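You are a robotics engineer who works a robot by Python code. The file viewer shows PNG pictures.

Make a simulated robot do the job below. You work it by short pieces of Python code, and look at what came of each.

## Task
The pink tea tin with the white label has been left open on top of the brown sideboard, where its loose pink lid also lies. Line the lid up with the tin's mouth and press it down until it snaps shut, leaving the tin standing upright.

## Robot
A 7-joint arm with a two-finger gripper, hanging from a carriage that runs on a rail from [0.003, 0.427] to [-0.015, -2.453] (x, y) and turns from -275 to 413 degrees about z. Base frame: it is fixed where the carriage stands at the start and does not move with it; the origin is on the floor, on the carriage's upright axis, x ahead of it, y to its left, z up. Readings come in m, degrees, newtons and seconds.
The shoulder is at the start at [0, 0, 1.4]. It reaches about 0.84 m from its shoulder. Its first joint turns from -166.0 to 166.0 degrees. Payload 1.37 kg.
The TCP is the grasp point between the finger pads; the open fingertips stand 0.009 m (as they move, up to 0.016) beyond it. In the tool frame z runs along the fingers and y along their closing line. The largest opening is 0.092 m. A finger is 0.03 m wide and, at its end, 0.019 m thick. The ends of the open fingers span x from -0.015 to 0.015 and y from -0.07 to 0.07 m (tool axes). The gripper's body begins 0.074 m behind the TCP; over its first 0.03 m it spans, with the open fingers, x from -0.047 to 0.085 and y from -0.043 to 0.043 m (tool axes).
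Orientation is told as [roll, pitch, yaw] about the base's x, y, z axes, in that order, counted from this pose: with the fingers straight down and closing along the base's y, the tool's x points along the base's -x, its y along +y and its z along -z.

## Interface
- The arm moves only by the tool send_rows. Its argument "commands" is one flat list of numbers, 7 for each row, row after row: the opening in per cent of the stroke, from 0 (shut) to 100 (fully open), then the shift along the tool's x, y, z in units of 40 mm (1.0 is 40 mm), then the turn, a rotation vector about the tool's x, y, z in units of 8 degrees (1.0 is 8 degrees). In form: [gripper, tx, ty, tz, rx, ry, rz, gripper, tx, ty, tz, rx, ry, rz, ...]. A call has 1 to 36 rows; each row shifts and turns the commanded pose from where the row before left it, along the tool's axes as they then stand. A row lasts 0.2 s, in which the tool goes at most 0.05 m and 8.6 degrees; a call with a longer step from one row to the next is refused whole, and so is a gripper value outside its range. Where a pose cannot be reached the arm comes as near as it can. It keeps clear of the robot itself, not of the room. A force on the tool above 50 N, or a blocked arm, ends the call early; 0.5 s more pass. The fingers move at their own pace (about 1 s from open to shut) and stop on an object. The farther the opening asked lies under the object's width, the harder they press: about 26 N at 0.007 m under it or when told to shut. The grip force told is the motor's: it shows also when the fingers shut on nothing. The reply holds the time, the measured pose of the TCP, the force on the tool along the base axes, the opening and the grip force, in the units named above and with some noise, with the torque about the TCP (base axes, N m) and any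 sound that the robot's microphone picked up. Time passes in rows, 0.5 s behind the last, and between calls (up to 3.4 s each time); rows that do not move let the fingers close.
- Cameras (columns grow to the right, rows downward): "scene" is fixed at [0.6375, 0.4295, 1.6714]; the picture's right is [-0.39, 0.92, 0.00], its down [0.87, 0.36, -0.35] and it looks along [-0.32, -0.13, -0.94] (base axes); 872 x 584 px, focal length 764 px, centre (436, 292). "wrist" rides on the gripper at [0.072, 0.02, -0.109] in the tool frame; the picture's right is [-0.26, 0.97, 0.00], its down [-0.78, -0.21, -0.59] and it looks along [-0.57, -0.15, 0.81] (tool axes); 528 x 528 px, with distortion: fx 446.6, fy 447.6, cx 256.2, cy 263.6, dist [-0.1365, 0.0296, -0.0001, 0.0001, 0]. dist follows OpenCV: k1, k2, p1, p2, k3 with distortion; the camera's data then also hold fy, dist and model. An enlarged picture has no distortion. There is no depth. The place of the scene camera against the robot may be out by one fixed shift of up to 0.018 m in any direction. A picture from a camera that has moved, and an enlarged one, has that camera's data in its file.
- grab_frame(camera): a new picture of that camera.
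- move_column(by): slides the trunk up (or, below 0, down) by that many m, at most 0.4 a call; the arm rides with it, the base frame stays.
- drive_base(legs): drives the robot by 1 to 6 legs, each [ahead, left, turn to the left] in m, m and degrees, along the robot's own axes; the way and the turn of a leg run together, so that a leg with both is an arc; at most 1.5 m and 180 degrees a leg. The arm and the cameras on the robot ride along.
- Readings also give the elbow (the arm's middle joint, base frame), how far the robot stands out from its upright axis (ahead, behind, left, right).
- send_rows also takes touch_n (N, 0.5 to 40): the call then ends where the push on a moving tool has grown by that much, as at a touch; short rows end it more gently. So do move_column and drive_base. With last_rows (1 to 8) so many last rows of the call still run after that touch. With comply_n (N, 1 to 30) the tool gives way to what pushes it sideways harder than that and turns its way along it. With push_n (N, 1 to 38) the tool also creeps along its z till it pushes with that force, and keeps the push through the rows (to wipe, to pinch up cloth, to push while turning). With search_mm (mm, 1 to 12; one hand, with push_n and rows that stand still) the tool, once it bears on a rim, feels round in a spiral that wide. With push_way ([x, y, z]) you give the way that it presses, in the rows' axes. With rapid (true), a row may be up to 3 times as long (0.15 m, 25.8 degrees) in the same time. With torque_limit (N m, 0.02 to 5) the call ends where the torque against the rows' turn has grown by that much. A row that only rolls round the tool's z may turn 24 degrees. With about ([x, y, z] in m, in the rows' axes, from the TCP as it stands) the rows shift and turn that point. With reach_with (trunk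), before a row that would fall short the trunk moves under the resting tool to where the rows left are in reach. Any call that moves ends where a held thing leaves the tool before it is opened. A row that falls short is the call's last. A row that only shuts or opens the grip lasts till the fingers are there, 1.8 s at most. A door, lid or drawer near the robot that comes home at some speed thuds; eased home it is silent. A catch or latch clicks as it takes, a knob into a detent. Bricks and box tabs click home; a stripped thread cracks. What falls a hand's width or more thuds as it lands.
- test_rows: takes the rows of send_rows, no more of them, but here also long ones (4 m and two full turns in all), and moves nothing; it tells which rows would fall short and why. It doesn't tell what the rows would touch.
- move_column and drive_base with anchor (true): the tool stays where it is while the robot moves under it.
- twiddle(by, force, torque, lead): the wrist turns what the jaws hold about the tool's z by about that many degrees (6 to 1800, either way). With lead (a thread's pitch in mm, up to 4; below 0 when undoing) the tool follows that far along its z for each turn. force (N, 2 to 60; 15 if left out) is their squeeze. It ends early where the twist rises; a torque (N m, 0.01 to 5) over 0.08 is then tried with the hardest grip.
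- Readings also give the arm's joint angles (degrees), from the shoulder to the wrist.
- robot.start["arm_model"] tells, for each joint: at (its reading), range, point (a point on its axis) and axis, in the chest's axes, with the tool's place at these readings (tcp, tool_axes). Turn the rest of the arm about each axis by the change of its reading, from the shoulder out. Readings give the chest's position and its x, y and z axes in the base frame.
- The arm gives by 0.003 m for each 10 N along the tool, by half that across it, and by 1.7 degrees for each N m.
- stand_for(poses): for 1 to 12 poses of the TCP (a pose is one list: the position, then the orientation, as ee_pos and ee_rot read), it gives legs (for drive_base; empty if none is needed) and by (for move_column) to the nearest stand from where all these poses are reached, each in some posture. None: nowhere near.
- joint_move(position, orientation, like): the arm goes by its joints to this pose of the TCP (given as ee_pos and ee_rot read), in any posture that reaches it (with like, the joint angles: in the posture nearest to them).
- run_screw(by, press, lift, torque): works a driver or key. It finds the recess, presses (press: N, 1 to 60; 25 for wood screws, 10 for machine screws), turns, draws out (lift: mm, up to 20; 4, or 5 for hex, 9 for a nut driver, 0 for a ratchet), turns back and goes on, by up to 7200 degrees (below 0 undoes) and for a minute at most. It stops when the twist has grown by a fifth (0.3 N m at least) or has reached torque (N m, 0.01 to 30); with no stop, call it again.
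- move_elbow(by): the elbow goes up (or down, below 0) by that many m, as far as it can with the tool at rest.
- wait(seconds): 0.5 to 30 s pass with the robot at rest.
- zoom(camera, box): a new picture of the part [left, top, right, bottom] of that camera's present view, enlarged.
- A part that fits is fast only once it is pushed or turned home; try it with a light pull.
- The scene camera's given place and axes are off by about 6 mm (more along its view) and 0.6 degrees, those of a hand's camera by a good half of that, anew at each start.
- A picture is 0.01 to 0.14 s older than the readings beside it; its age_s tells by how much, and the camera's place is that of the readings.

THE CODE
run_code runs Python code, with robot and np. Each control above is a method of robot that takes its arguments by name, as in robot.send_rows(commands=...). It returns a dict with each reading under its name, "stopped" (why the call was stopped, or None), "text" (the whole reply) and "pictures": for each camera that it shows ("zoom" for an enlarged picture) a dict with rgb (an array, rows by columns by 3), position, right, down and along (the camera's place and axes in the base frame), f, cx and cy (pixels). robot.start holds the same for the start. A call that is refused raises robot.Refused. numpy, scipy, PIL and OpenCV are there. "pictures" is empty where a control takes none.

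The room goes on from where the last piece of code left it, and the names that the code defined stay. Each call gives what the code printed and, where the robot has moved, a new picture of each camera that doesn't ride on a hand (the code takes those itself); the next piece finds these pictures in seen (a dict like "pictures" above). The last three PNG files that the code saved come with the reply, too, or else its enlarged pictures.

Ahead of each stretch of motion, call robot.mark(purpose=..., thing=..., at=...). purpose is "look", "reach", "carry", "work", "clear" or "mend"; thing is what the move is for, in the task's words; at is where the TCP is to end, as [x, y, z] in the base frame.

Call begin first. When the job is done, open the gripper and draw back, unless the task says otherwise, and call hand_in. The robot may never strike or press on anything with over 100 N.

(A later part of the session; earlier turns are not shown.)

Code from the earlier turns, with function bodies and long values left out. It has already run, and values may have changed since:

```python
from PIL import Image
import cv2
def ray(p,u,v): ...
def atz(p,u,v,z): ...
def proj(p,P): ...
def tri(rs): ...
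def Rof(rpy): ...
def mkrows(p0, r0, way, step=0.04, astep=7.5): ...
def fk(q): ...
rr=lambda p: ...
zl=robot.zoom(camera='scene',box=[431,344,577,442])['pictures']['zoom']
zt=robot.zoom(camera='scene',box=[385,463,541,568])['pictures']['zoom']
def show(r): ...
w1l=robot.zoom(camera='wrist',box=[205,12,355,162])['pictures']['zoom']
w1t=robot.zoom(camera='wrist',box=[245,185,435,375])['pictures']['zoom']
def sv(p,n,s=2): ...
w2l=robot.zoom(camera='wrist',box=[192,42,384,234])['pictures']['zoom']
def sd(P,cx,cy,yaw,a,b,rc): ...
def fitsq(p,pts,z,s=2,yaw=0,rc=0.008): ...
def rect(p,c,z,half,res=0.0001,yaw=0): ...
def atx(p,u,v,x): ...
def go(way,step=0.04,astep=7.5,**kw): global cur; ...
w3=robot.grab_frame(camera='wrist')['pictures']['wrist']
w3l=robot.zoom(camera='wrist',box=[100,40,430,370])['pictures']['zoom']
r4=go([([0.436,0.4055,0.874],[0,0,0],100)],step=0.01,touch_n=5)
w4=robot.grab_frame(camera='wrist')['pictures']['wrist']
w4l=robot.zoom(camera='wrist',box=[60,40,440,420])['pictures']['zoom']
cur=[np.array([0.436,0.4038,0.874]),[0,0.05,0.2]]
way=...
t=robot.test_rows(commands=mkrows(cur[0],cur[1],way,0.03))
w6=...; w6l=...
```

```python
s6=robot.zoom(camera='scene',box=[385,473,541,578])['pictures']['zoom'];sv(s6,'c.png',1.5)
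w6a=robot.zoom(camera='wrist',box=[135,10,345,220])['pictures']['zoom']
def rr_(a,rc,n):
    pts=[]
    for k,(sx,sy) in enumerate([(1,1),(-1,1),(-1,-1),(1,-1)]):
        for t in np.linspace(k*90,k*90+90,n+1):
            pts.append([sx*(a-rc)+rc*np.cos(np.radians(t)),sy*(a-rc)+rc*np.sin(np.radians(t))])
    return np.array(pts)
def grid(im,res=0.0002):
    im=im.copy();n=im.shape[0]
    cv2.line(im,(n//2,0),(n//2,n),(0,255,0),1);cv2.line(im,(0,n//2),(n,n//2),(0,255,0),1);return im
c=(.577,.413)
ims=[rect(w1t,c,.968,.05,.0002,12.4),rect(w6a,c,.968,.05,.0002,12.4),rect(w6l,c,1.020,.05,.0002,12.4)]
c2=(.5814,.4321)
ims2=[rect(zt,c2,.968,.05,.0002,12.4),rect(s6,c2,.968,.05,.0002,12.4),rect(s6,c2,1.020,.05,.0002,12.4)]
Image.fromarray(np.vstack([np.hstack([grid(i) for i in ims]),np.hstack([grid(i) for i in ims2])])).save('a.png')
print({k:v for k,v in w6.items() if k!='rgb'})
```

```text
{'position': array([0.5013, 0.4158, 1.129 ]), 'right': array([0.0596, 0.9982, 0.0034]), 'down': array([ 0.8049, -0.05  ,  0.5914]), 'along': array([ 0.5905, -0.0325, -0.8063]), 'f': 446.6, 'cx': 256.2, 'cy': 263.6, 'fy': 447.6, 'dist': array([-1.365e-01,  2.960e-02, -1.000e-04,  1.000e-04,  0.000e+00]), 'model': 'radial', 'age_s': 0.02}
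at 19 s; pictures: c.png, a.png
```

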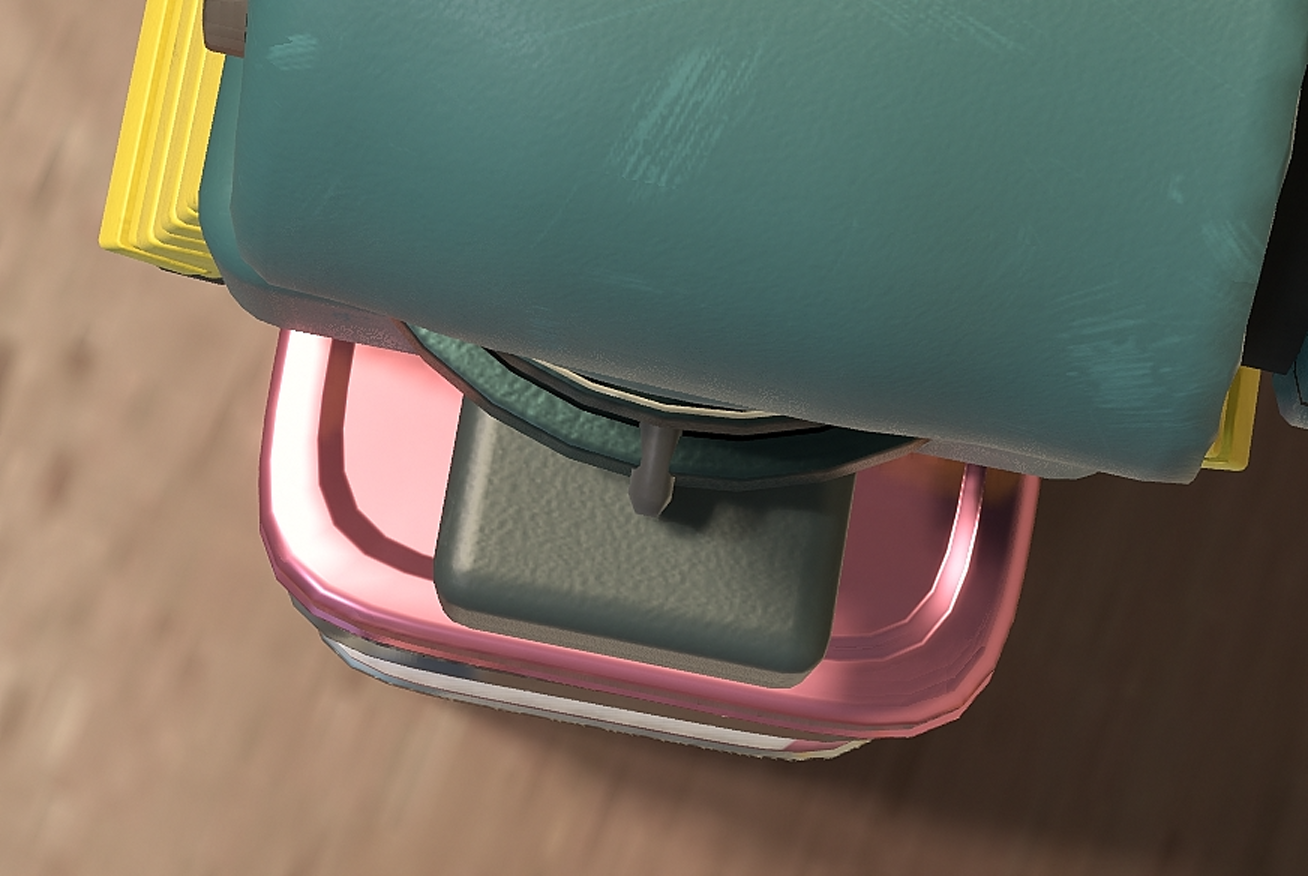

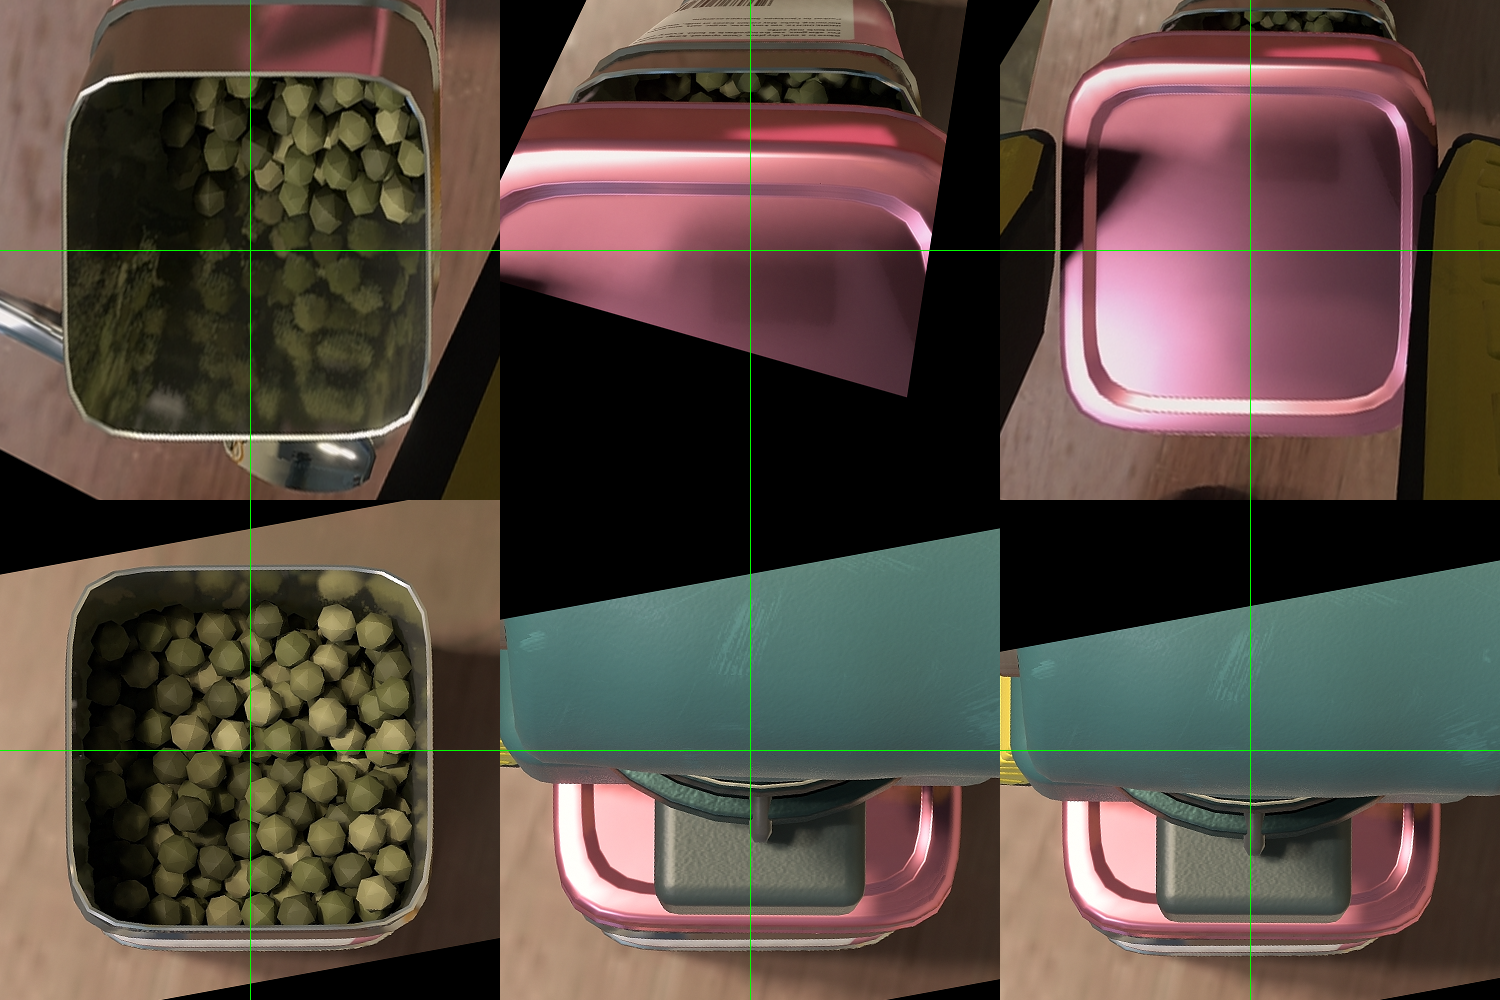

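```python
ex=np.array([np.cos(np.radians(12.4)),np.sin(np.radians(12.4)),0]);ey=np.array([-ex[1],ex[0],0])
tgt=cur[0]+0.0012*ex-0.0012*ey+[0,0,-0.022]
robot.mark(purpose='carry',thing='pink lid',at=tgt.round(4).tolist())
r7=go([(tgt,[0,0,12.4],50)],step=0.008)
w7=robot.grab_frame(camera='wrist')['pictures']['wrist'];print({k:v for k,v in w7.items() if k in('position','right','down','along')})
w7l=robot.zoom(camera='wrist',box=[60,0,440,380])['pictures']['zoom']
w7a=robot.zoom(camera='wrist',box=[115,0,365,250])['pictures']['zoom']
s7=robot.zoom(camera='scene',box=[385,473,541,578])['pictures']['zoom']
sv(w7a,'b.png')
ims=[rect(w7a,c,.966,.05,.0002,12.4),rect(w7a,c,.980,.05,.0002,12.4),rect(w7l,c,.998,.05,.0002,12.4)]
ims2=[rect(zt,c2,.966,.05,.0002,12.4),rect(s7,c2,.980,.05,.0002,12.4),rect(s7,c2,.998,.05,.0002,12.4)]
Image.fromarray(np.vstack([np.hstack([grid(i) for i in ims]),np.hstack([grid(i) for i in ims2])])).save('a.png')
```

```text
{'stopped': None, 'clock': 20.2, 'ee_pos': [0.5778, 0.4127, 0.9954], 'ee_rot': [0.1, -0.1, 12.4], 'ft_force': [0.4, 0.0, 0.1], 'torque': [0.02, 0.02, -0.03], 'gripper_width': 0.065, 'gripper_force': 28.2, 'joint angles': [-10.1, 51.9, 32.8, 13.3, 0.1, -97.9, -2.1], 'chest position': [0.0021, 0.369, 1.2898]}
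joints allow a turn about the tool's z of [170.0, -170.0]
{'position': array([0.5033, 0.4148, 1.1048]), 'right': array([0.0485, 0.9989, 0.0022]), 'down': array([ 0.8059, -0.0404,  0.5908]), 'along': array([ 0.5902, -0.0269, -0.8068])}
at 20 s; pictures: scene, b.png, a.png
```

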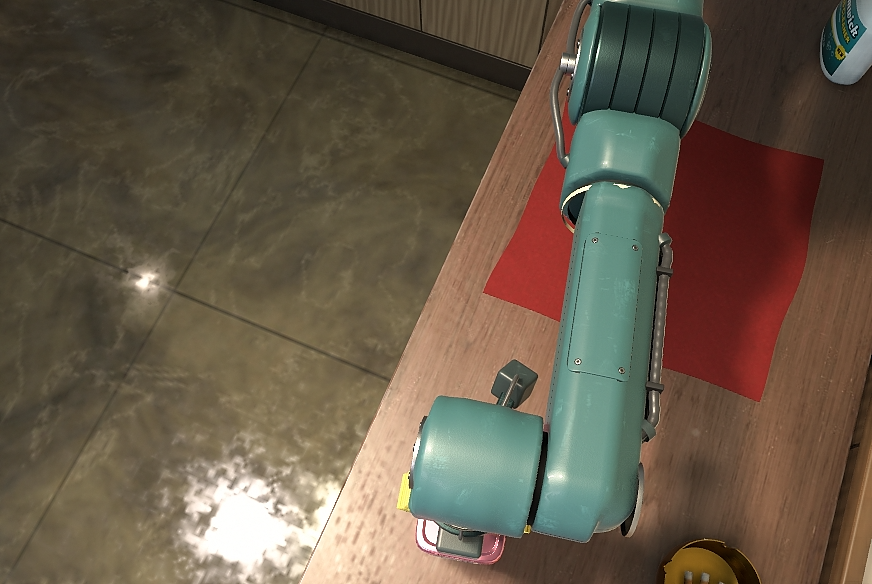

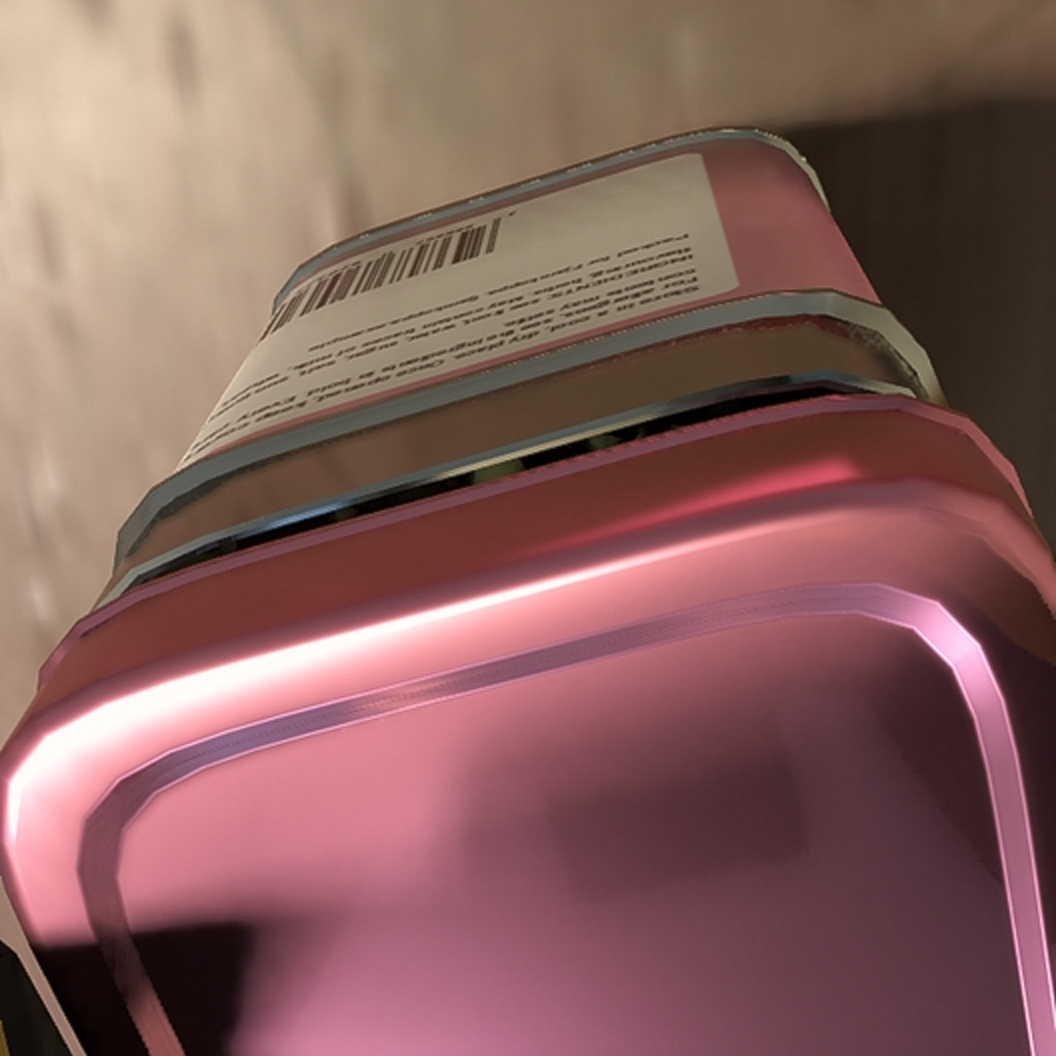

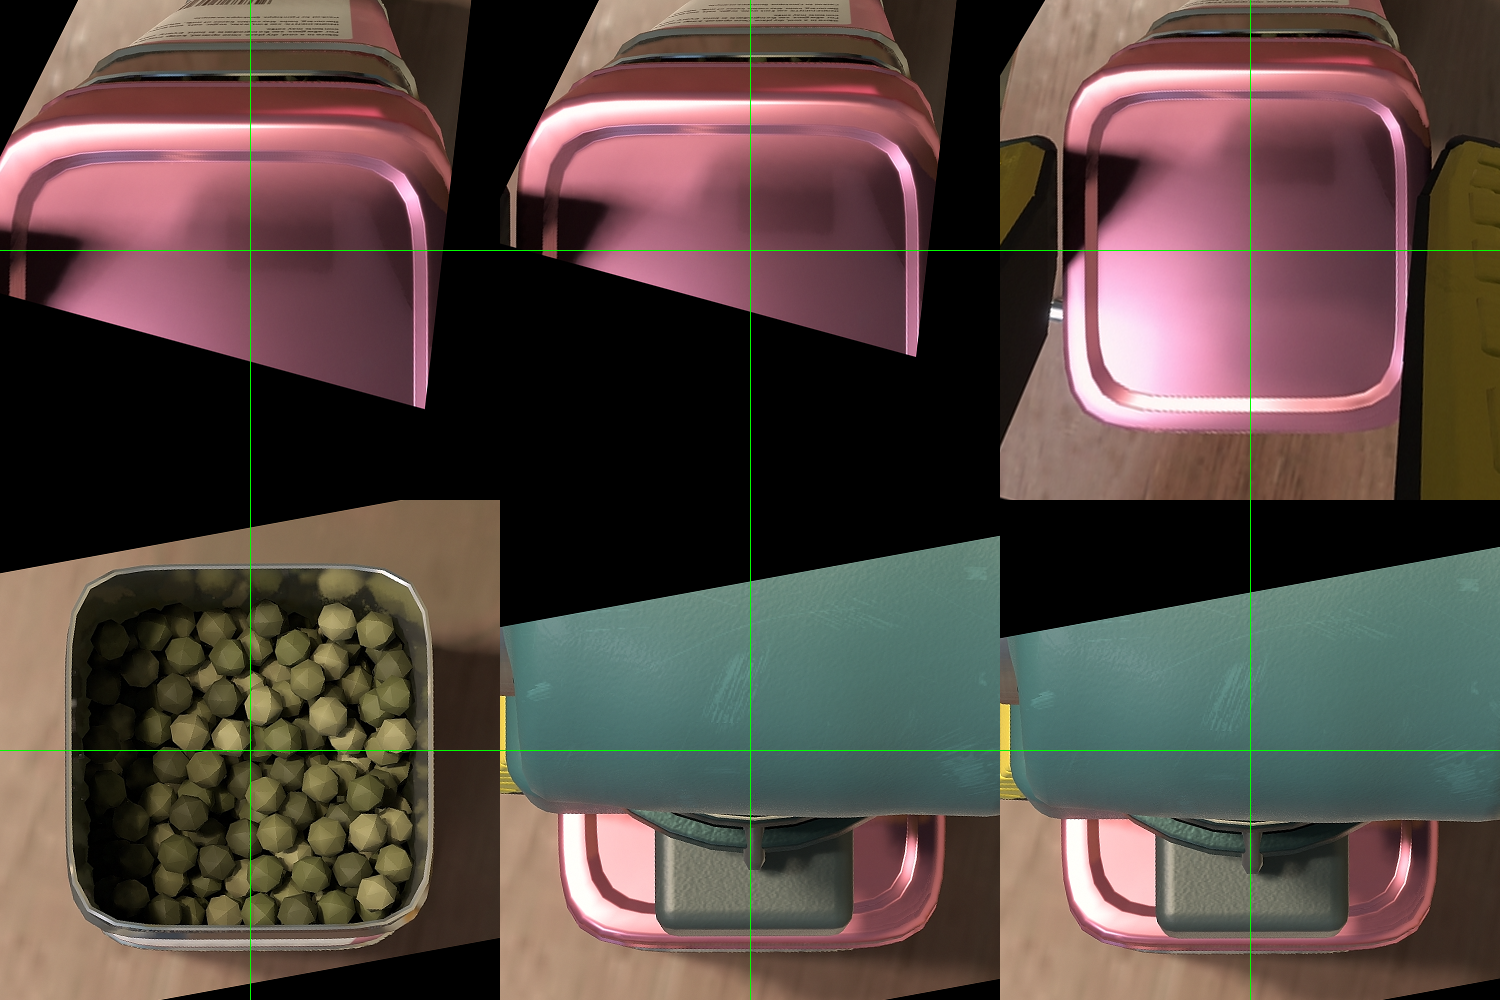

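```python
def ov(p,c,z,polys,off=(0,0),half=.045,res=.00007,yaw=12.4):
    im=rect(p,c,z,half,res,yaw);n=im.shape[0]
    for P,col in polys:
        q=((P+off)/res+(n-1)/2)[:,::-1]
        cv2.polylines(im,[np.round(q*16).astype(np.int32)],True,col,1,cv2.LINE_AA,4)
    return im
G=(0,255,0);Bc=(0,200,255)
lidP=[(rr_(.0303,.0095,4),G),(rr_(.0379,.0125,4),Bc)];tinP=[(rr_(.0367,.0115,3),G)]
a=ov(zl,(.4416,.4253),.875,lidP,yaw=0.2);b=ov(s7,c2,.996,lidP);d=ov(zt,c2,.966,tinP)
n=a.shape[0]
Image.fromarray(np.vstack([a[:330],a[-400:],b[-400:]])).save('a.png')
Image.fromarray(d).save('b.png')
e=ov(w7l,c,.9958,lidP,(.001,-.001));f=ov(w7a,c,.966,tinP,(.001,-.001));g_=ov(w6a,c,.966,tinP,(.001,-.001))
Image.fromarray(np.vstack([g_[:300],f[:300],e[:400],e[-400:]])).save('c.png')
```

```text
at 20 s; pictures: a.png, b.png, c.png
```

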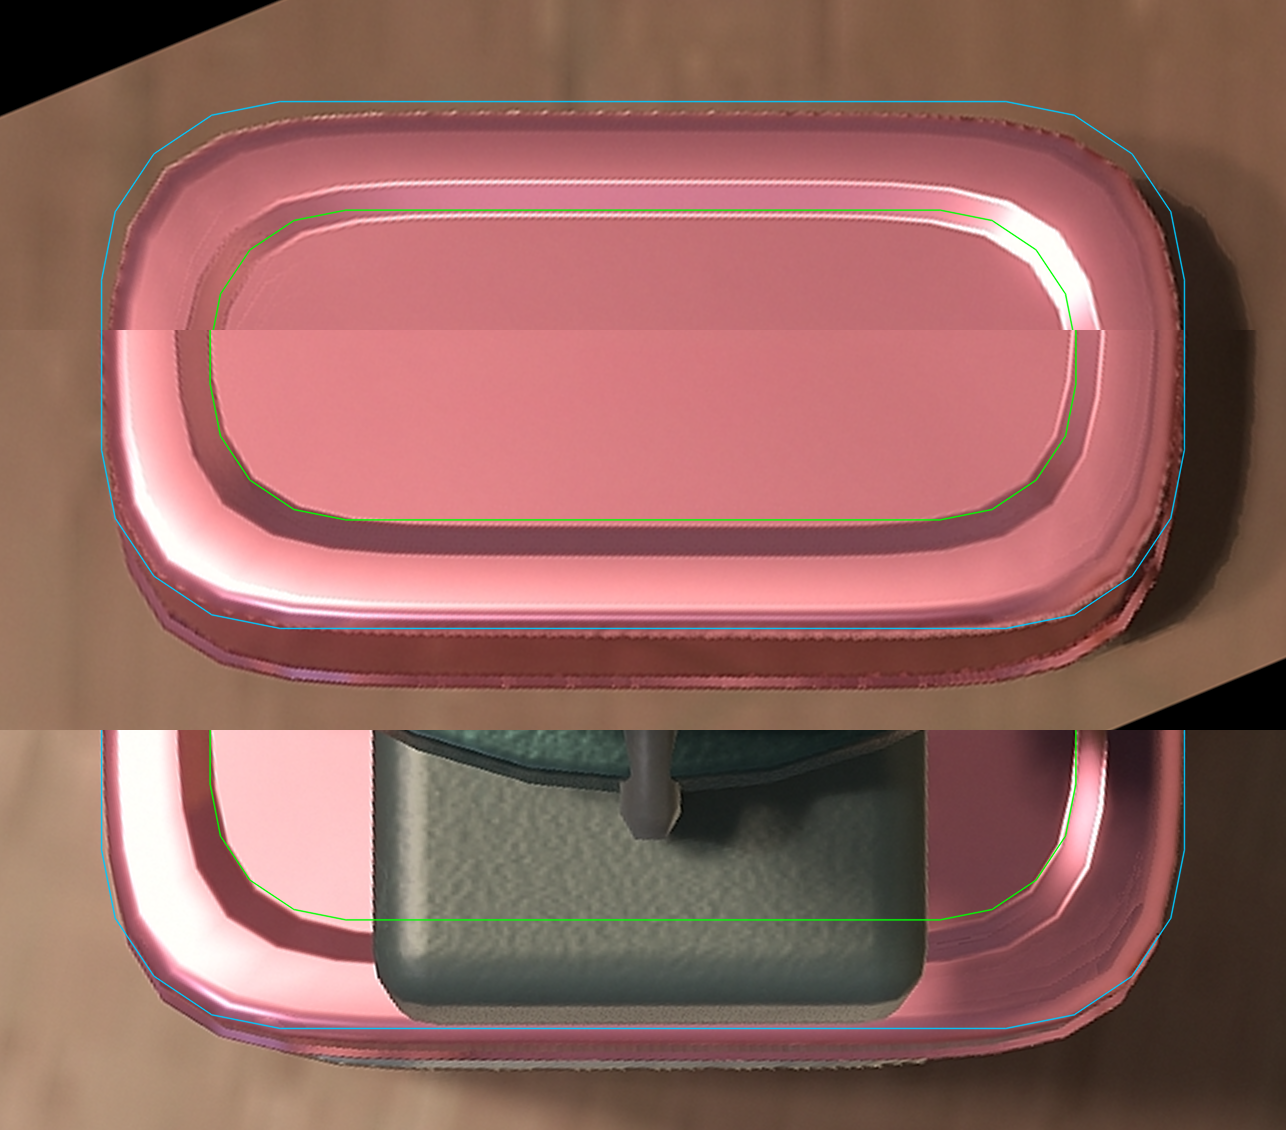

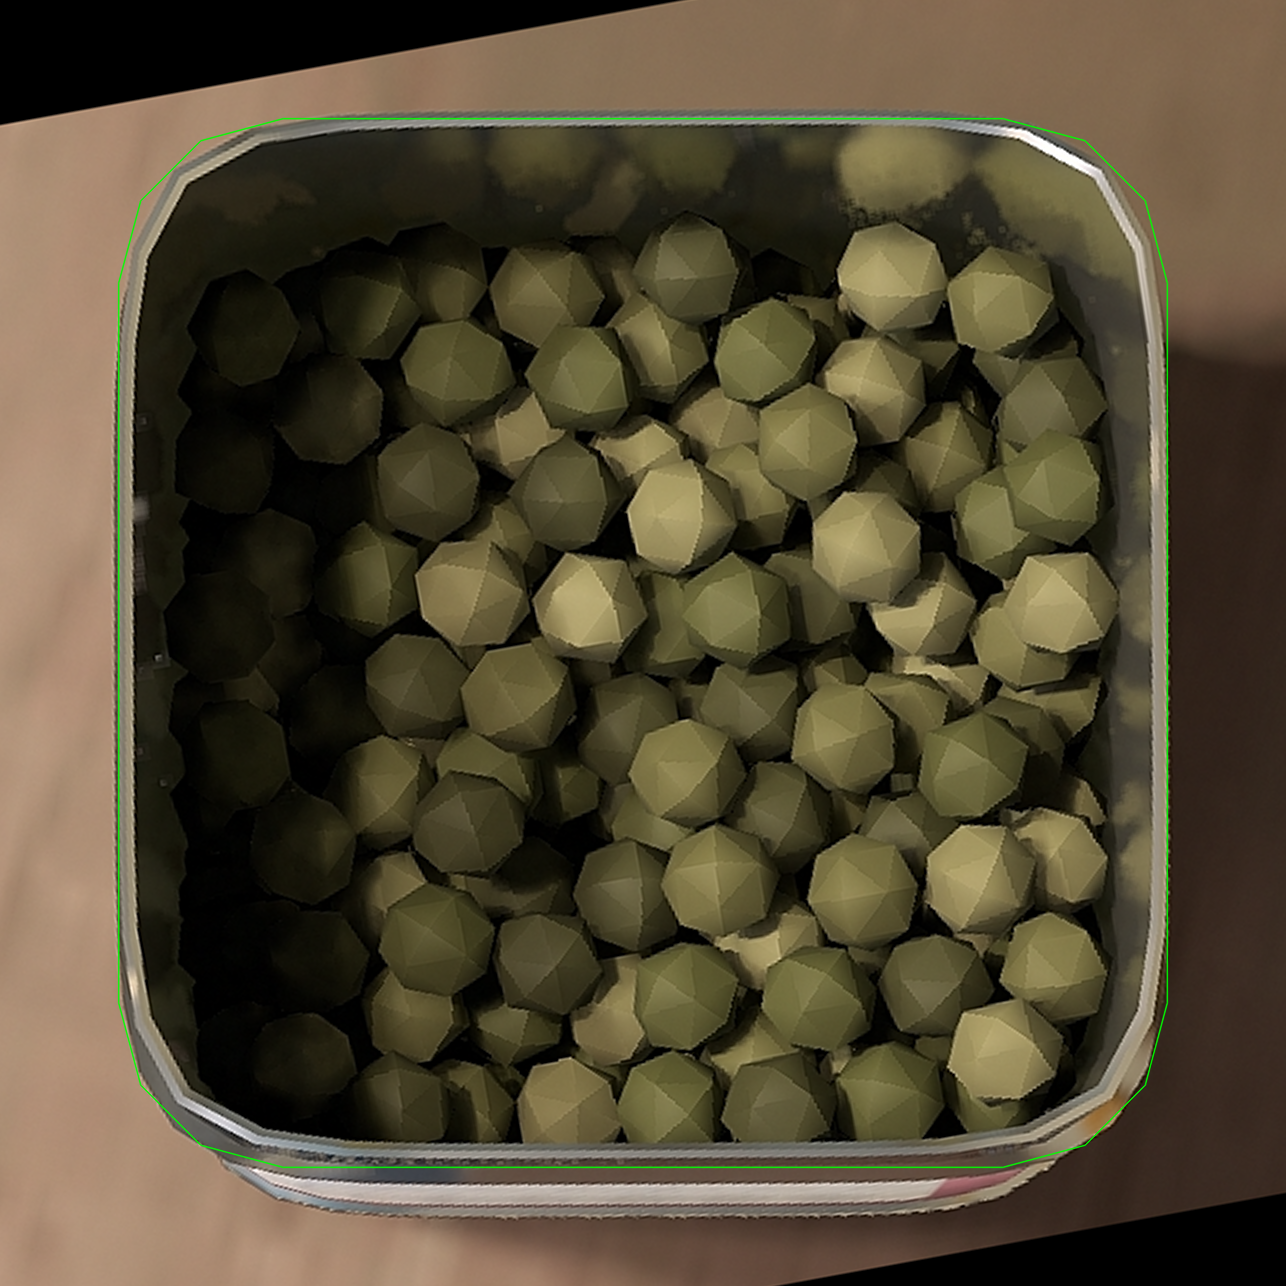

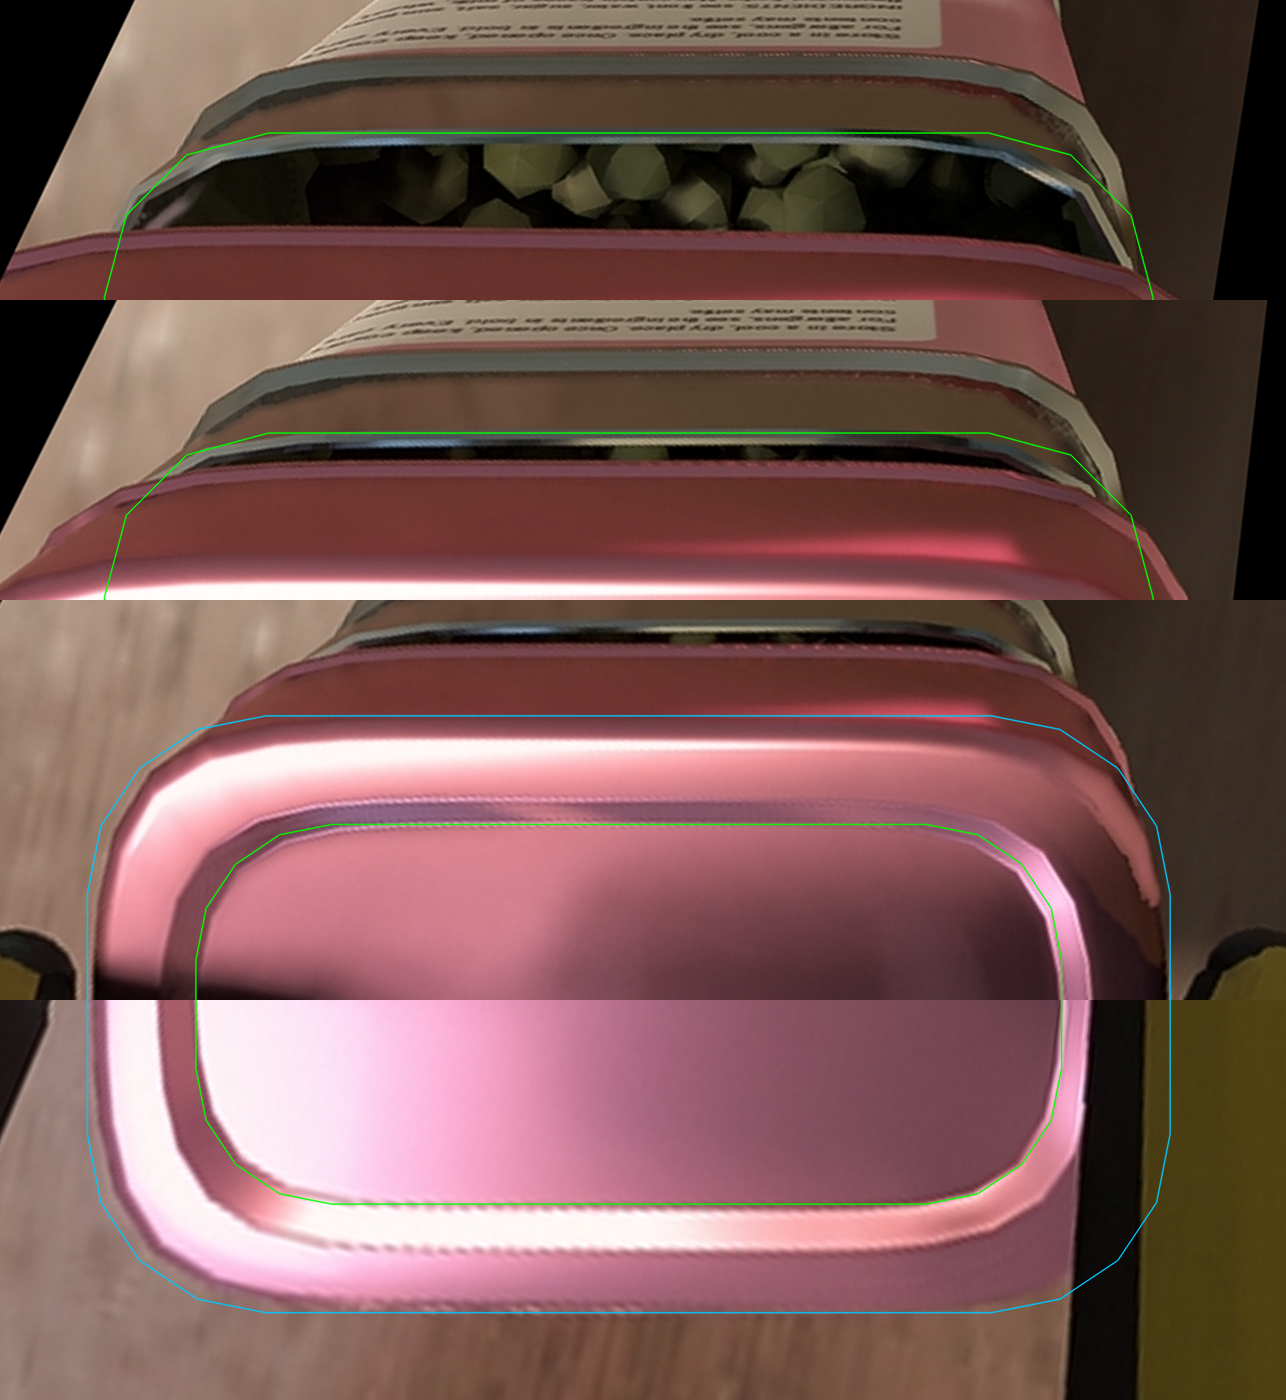

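```python
wl=robot.zoom(camera='wrist',box=[110,85,200,175])['pictures']['zoom']
wr=robot.zoom(camera='wrist',box=[285,45,375,135])['pictures']['zoom']
Image.fromarray(cv2.resize(np.hstack([wl['rgb'],wr['rgb']]),None,fx=1.5,fy=1.5,interpolation=cv2.INTER_CUBIC)).save('a.png')
def gam(im,g=0.65): return (255*(im/255.)**g).astype(np.uint8)
def crop(p,c,z,res=.00006):
    im=gam(rect(p,c,z,.045,res,12.4))[:330].copy()
    for x in range(0,1500,100): cv2.line(im,(x,0),(x,8),G,1)
    return im
L_=crop(wl,c,.966);R_=crop(wr,c,.966)
Image.fromarray(np.vstack([crop(zt,c2,.966),crop(w1t,c,.966),crop(w6a,c,.966),np.hstack([L_[:,:750],R_[:,750:]])])).save('b.png')
```

```text
at 20 s; pictures: a.png, b.png
```

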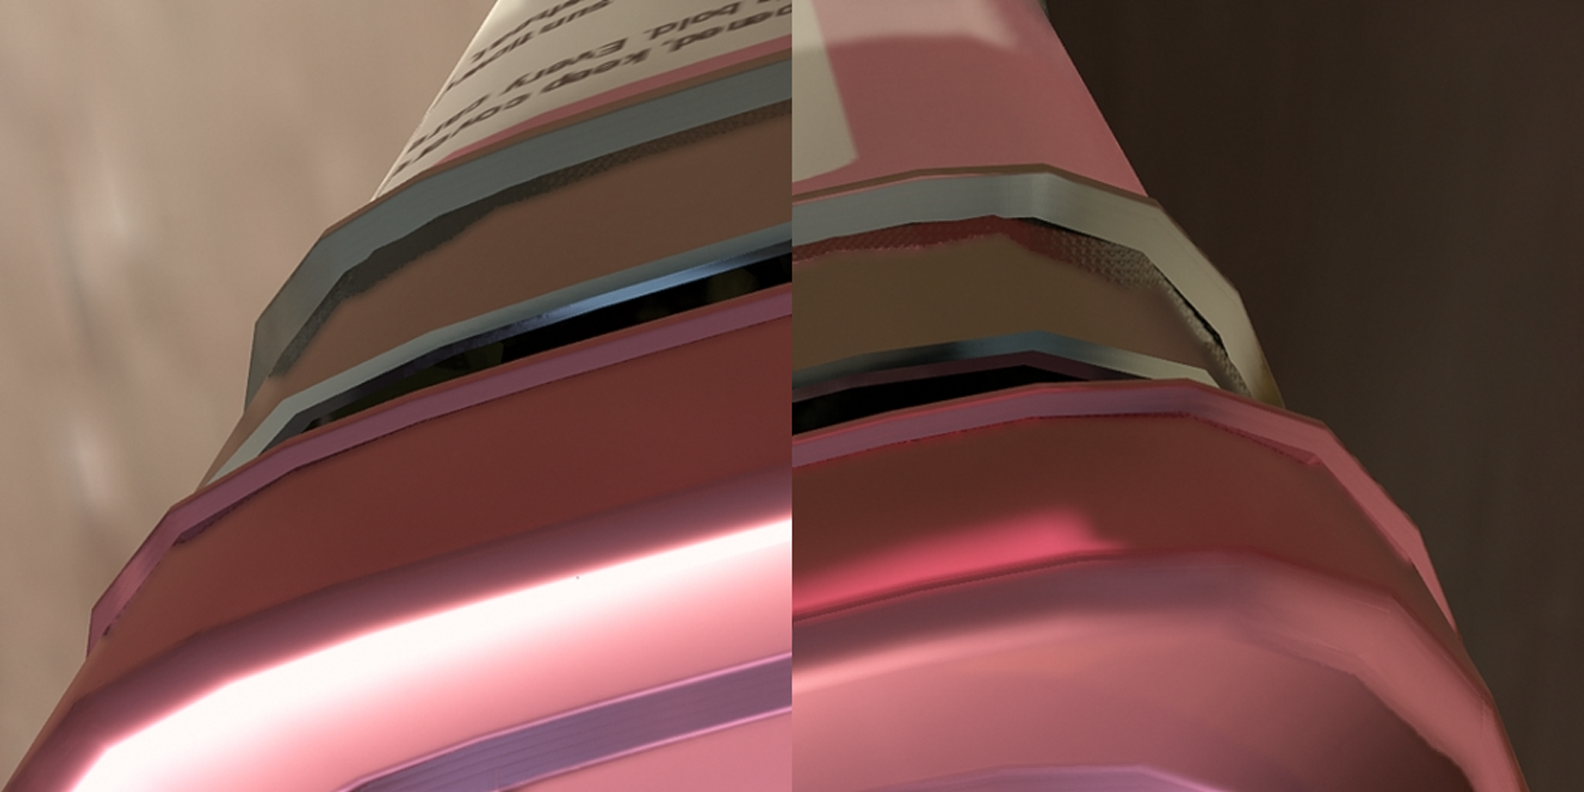

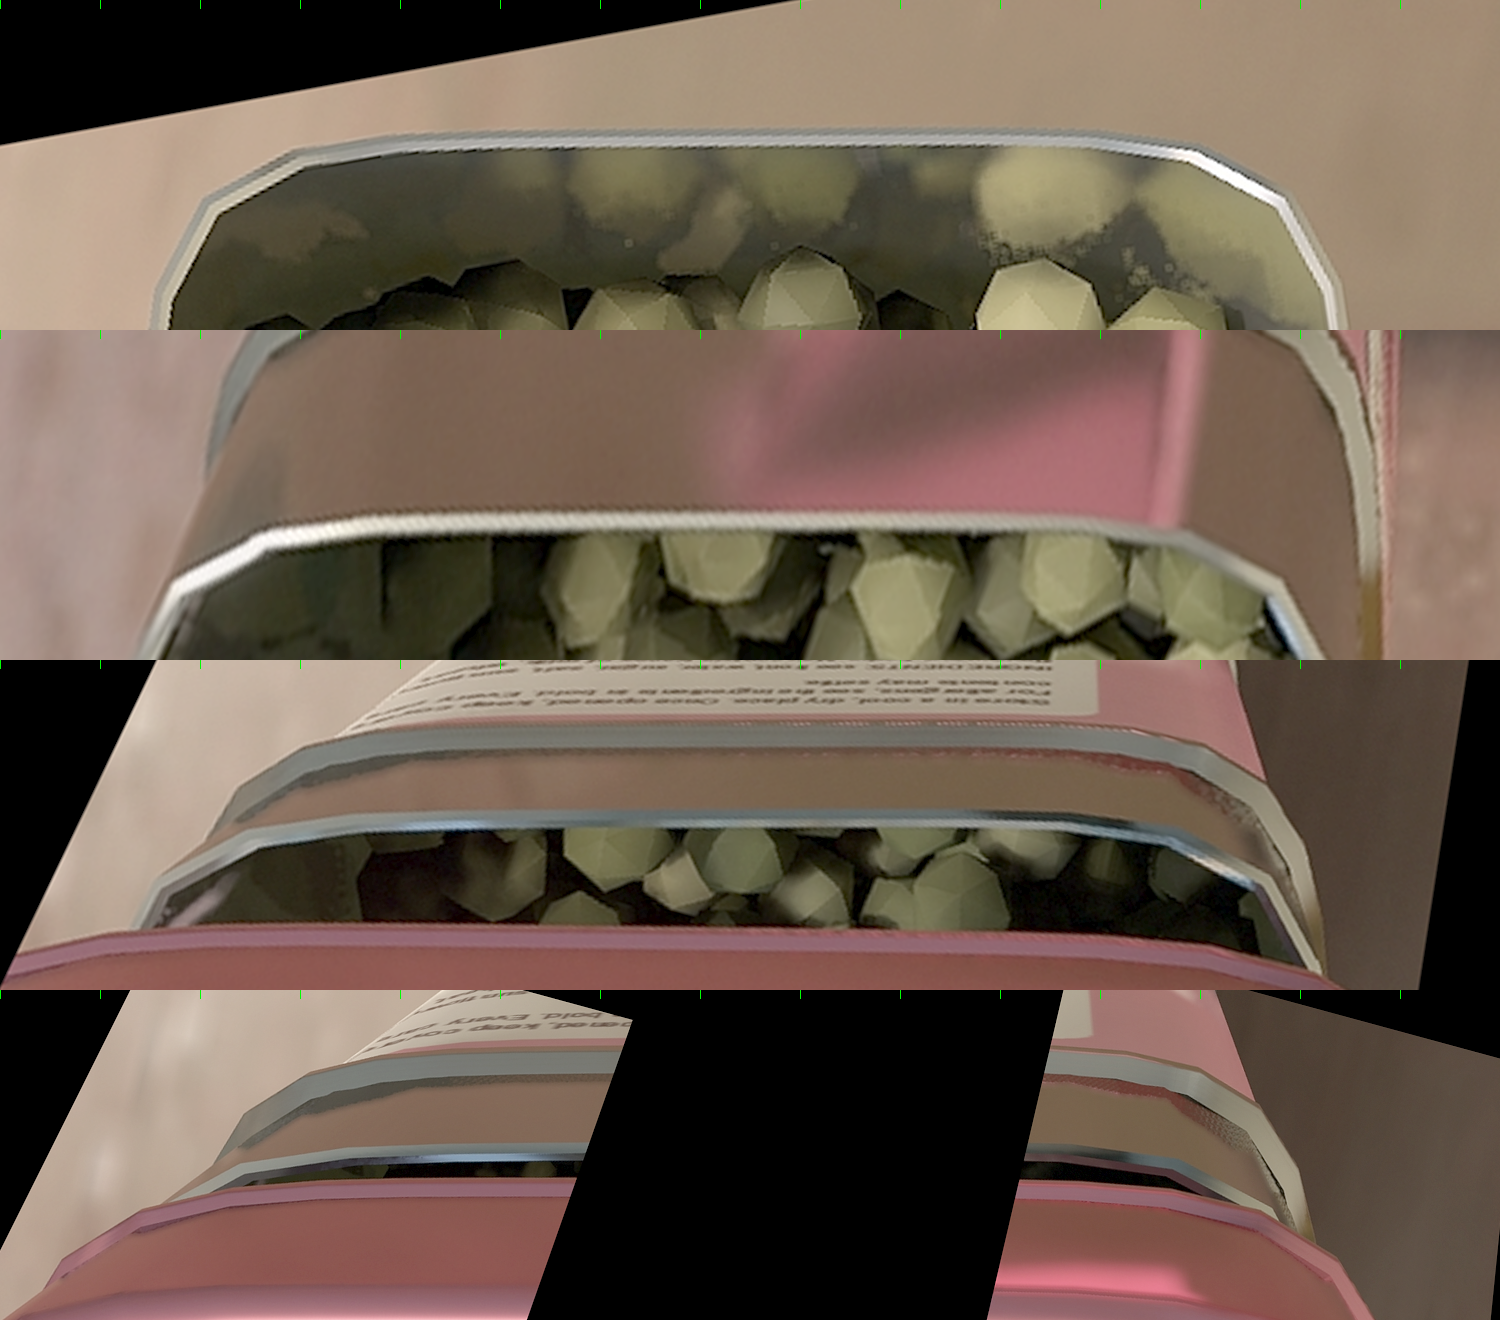

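```python
tgt=cur[0]-0.00145*ex-0.0007*ey+[0,0,-0.004]
robot.mark(purpose='carry',thing='pink lid',at=tgt.round(4).tolist())
r8=go([(tgt,[0,0,12.4],50,2)],touch_n=3)
def chk(z):
    s=robot.zoom(camera='scene',box=[385,473,541,578])['pictures']['zoom']
    wa=robot.zoom(camera='wrist',box=[115,0,365,250])['pictures']['zoom'];print(wa['position'])
    zp=wa['position'][2]-0.109
    Image.fromarray(np.vstack([ov(s7,c2,.996,lidP)[-400:],ov(s,c2,z,lidP)[-400:],gam(ov(wa,c,.9705,tinP,(0,-.0018))[:250]),ov(wa,c,zp,lidP,(0,-.0018))[:400]])).save('a.png')
    sv(wa,'b.png');return s,wa
s8,w8a=chk(.992)
```

```text
{'stopped': None, 'clock': 20.9, 'ee_pos': [0.5779, 0.4121, 0.9926], 'ee_rot': [0.1, -0.2, 12.4], 'ft_force': [0.1, 0.0, -0.2], 'torque': [0.01, 0.02, 0.01], 'gripper_width': 0.065, 'gripper_force': 27.9, 'joint angles': [-10.0, 51.0, 33.4, 13.6, 0.1, -97.8, -2.1], 'chest position': [0.0021, 0.369, 1.2898]}
joints allow a turn about the tool's z of [170.0, -170.0]
[0.5015 0.4163 1.1004]
at 21 s; pictures: scene, a.png, b.png
```

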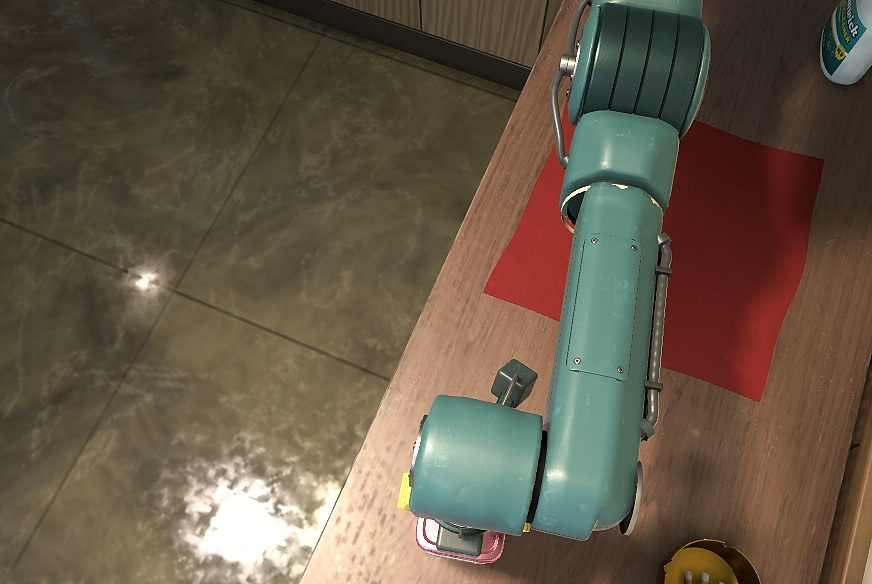

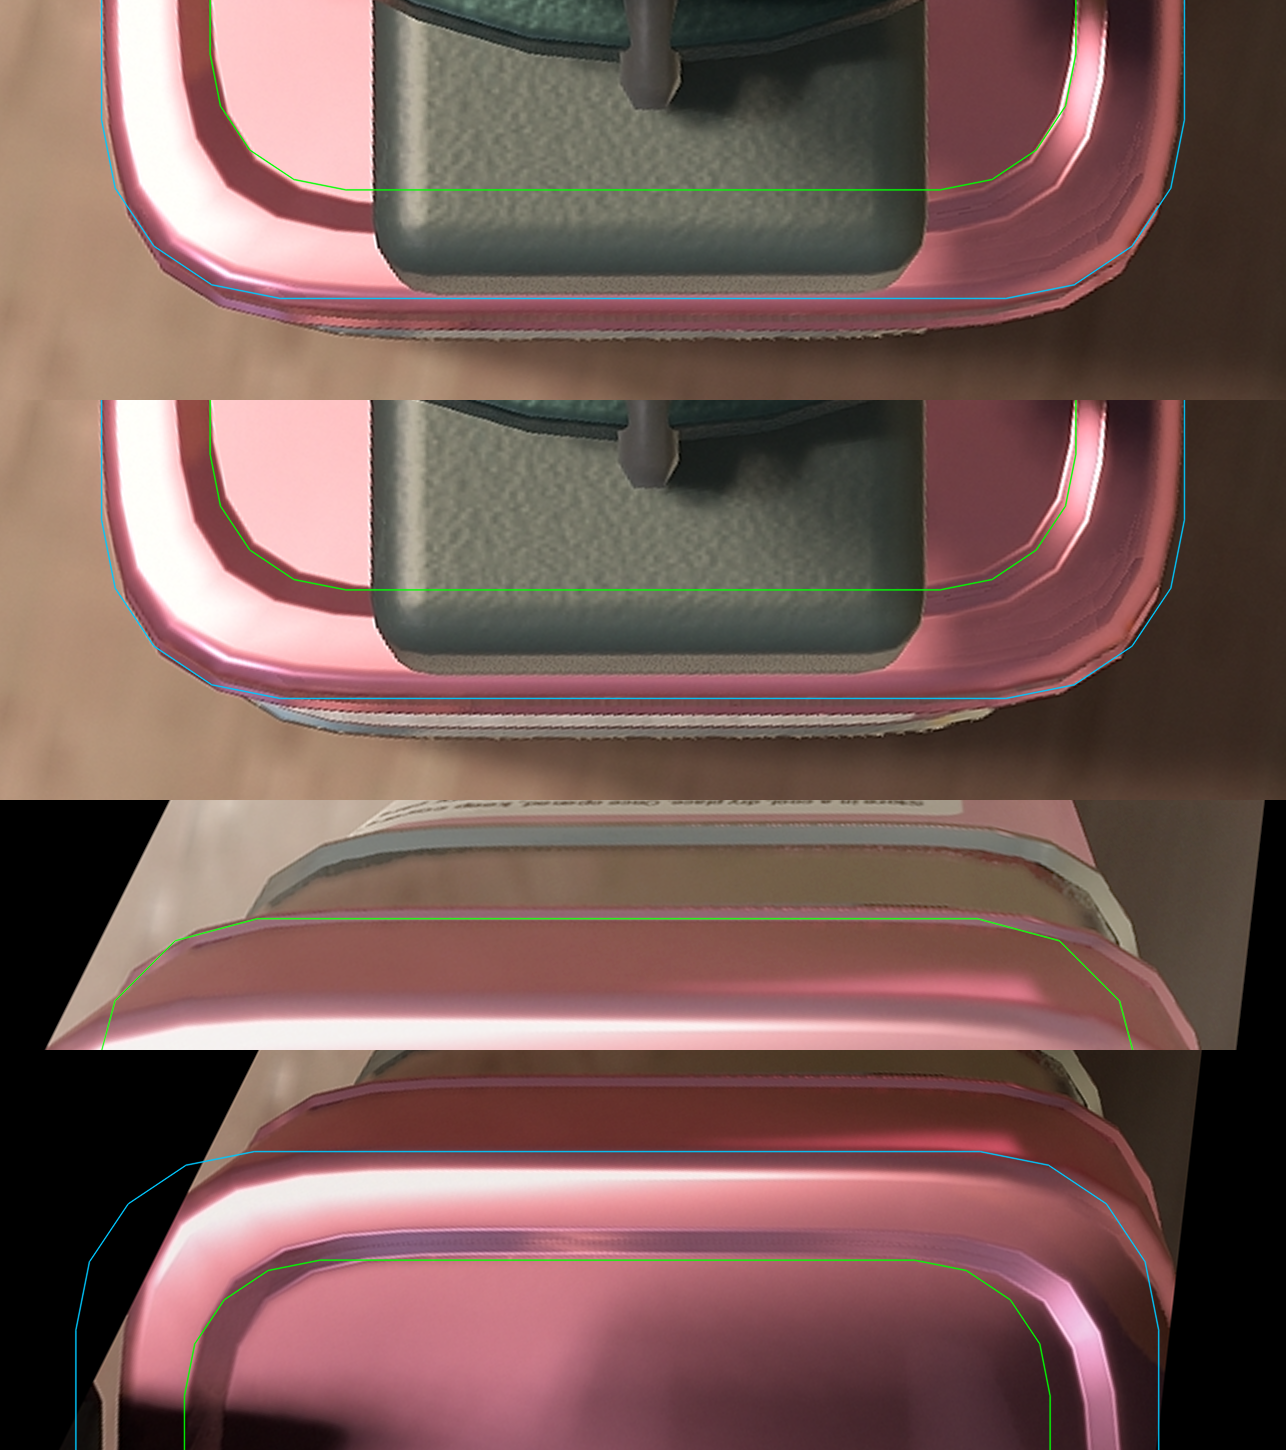

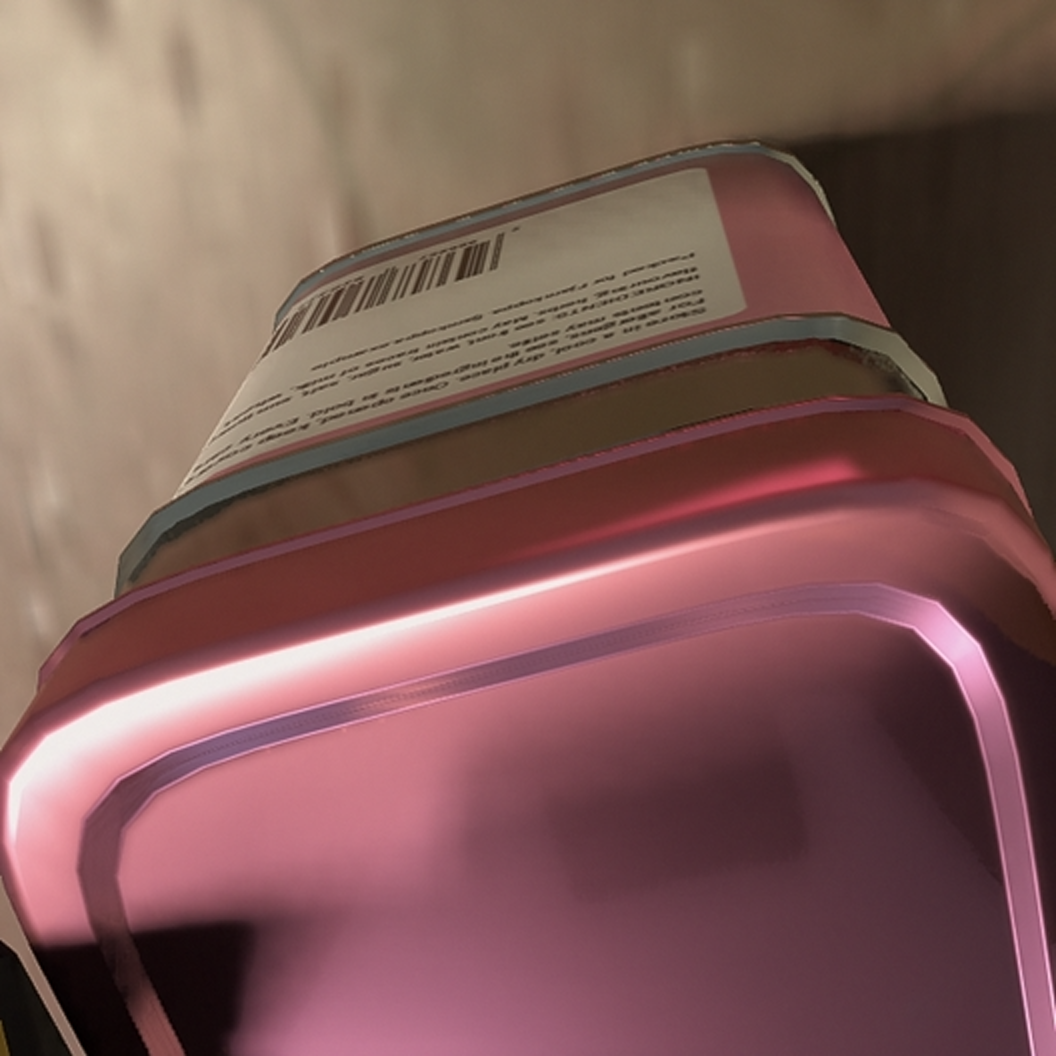

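```python
tgt=cur[0]-0.0002*ey+[0,0,-0.022]
robot.mark(purpose='work',thing='pink lid',at=tgt.round(4).tolist())
r9=go([(tgt,[0,0,12.4],50)],step=0.0015,touch_n=6);print(r9['text'])
s9,w9a=chk(r9['ee_pos'][2])
```

```text
{'stopped': 'stopped in row 8: the held thing left the tool; the commanded pose is now the measured one', 'clock': 22.6, 'ee_pos': [0.5766, 0.4114, 0.9827], 'ee_rot': [0.1, -0.1, 12.4], 'ft_force': [0.3, 0.0, 0.4], 'torque': [0.03, 0.01, -0.03], 'gripper_width': 0.0467, 'gripper_force': 2.8, 'joint angles': [-10.0, 51.1, 32.2, 13.5, 0.1, -96.7, -2.2], 'chest position': [0.0022, 0.369, 1.2898]}
joints allow a turn about the tool's z of [170.0, -170.0]
stopped in row 8 the held thing left the tool; the commanded pose is now the measured one
clock: 22.6
ee_pos: [0.5766, 0.4114, 0.9827]
ee_rot: [0.1, -0.1, 12.4]
ft_force: [0.3, 0.0, 0.4]
torque: [0.03, 0.01, -0.03]
gripper_width: 0.0467
gripper_force: 2.8
joint angles: [-10.0, 51.1, 32.2, 13.5, 0.1, -96.7, -2.2]
elbow: [0.2801, 0.4193, 1.2043]
joints allow a turn about the tool's z of: [170.0, -170.0]
trunk travel left (down, up): [-0.328, 0.332]
robot x, y, heading: [0.0023, 0.3696, 0.2]
stands out: [0.625, 0.094, 0.139, 0.094]
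chest position: [0.0022, 0.369, 1.2898]
chest axes: [[1.0, 0.0031, 0.0001], [-0.0031, 1.0, 0.0], [-0.0001, 0.0, 1.0]]
stopped in row 8: the held thing left the tool; the commanded pose is now the measured one
[0.5024 0.4146 1.0924]
at 23 s; pictures: scene, a.png, b.png
```

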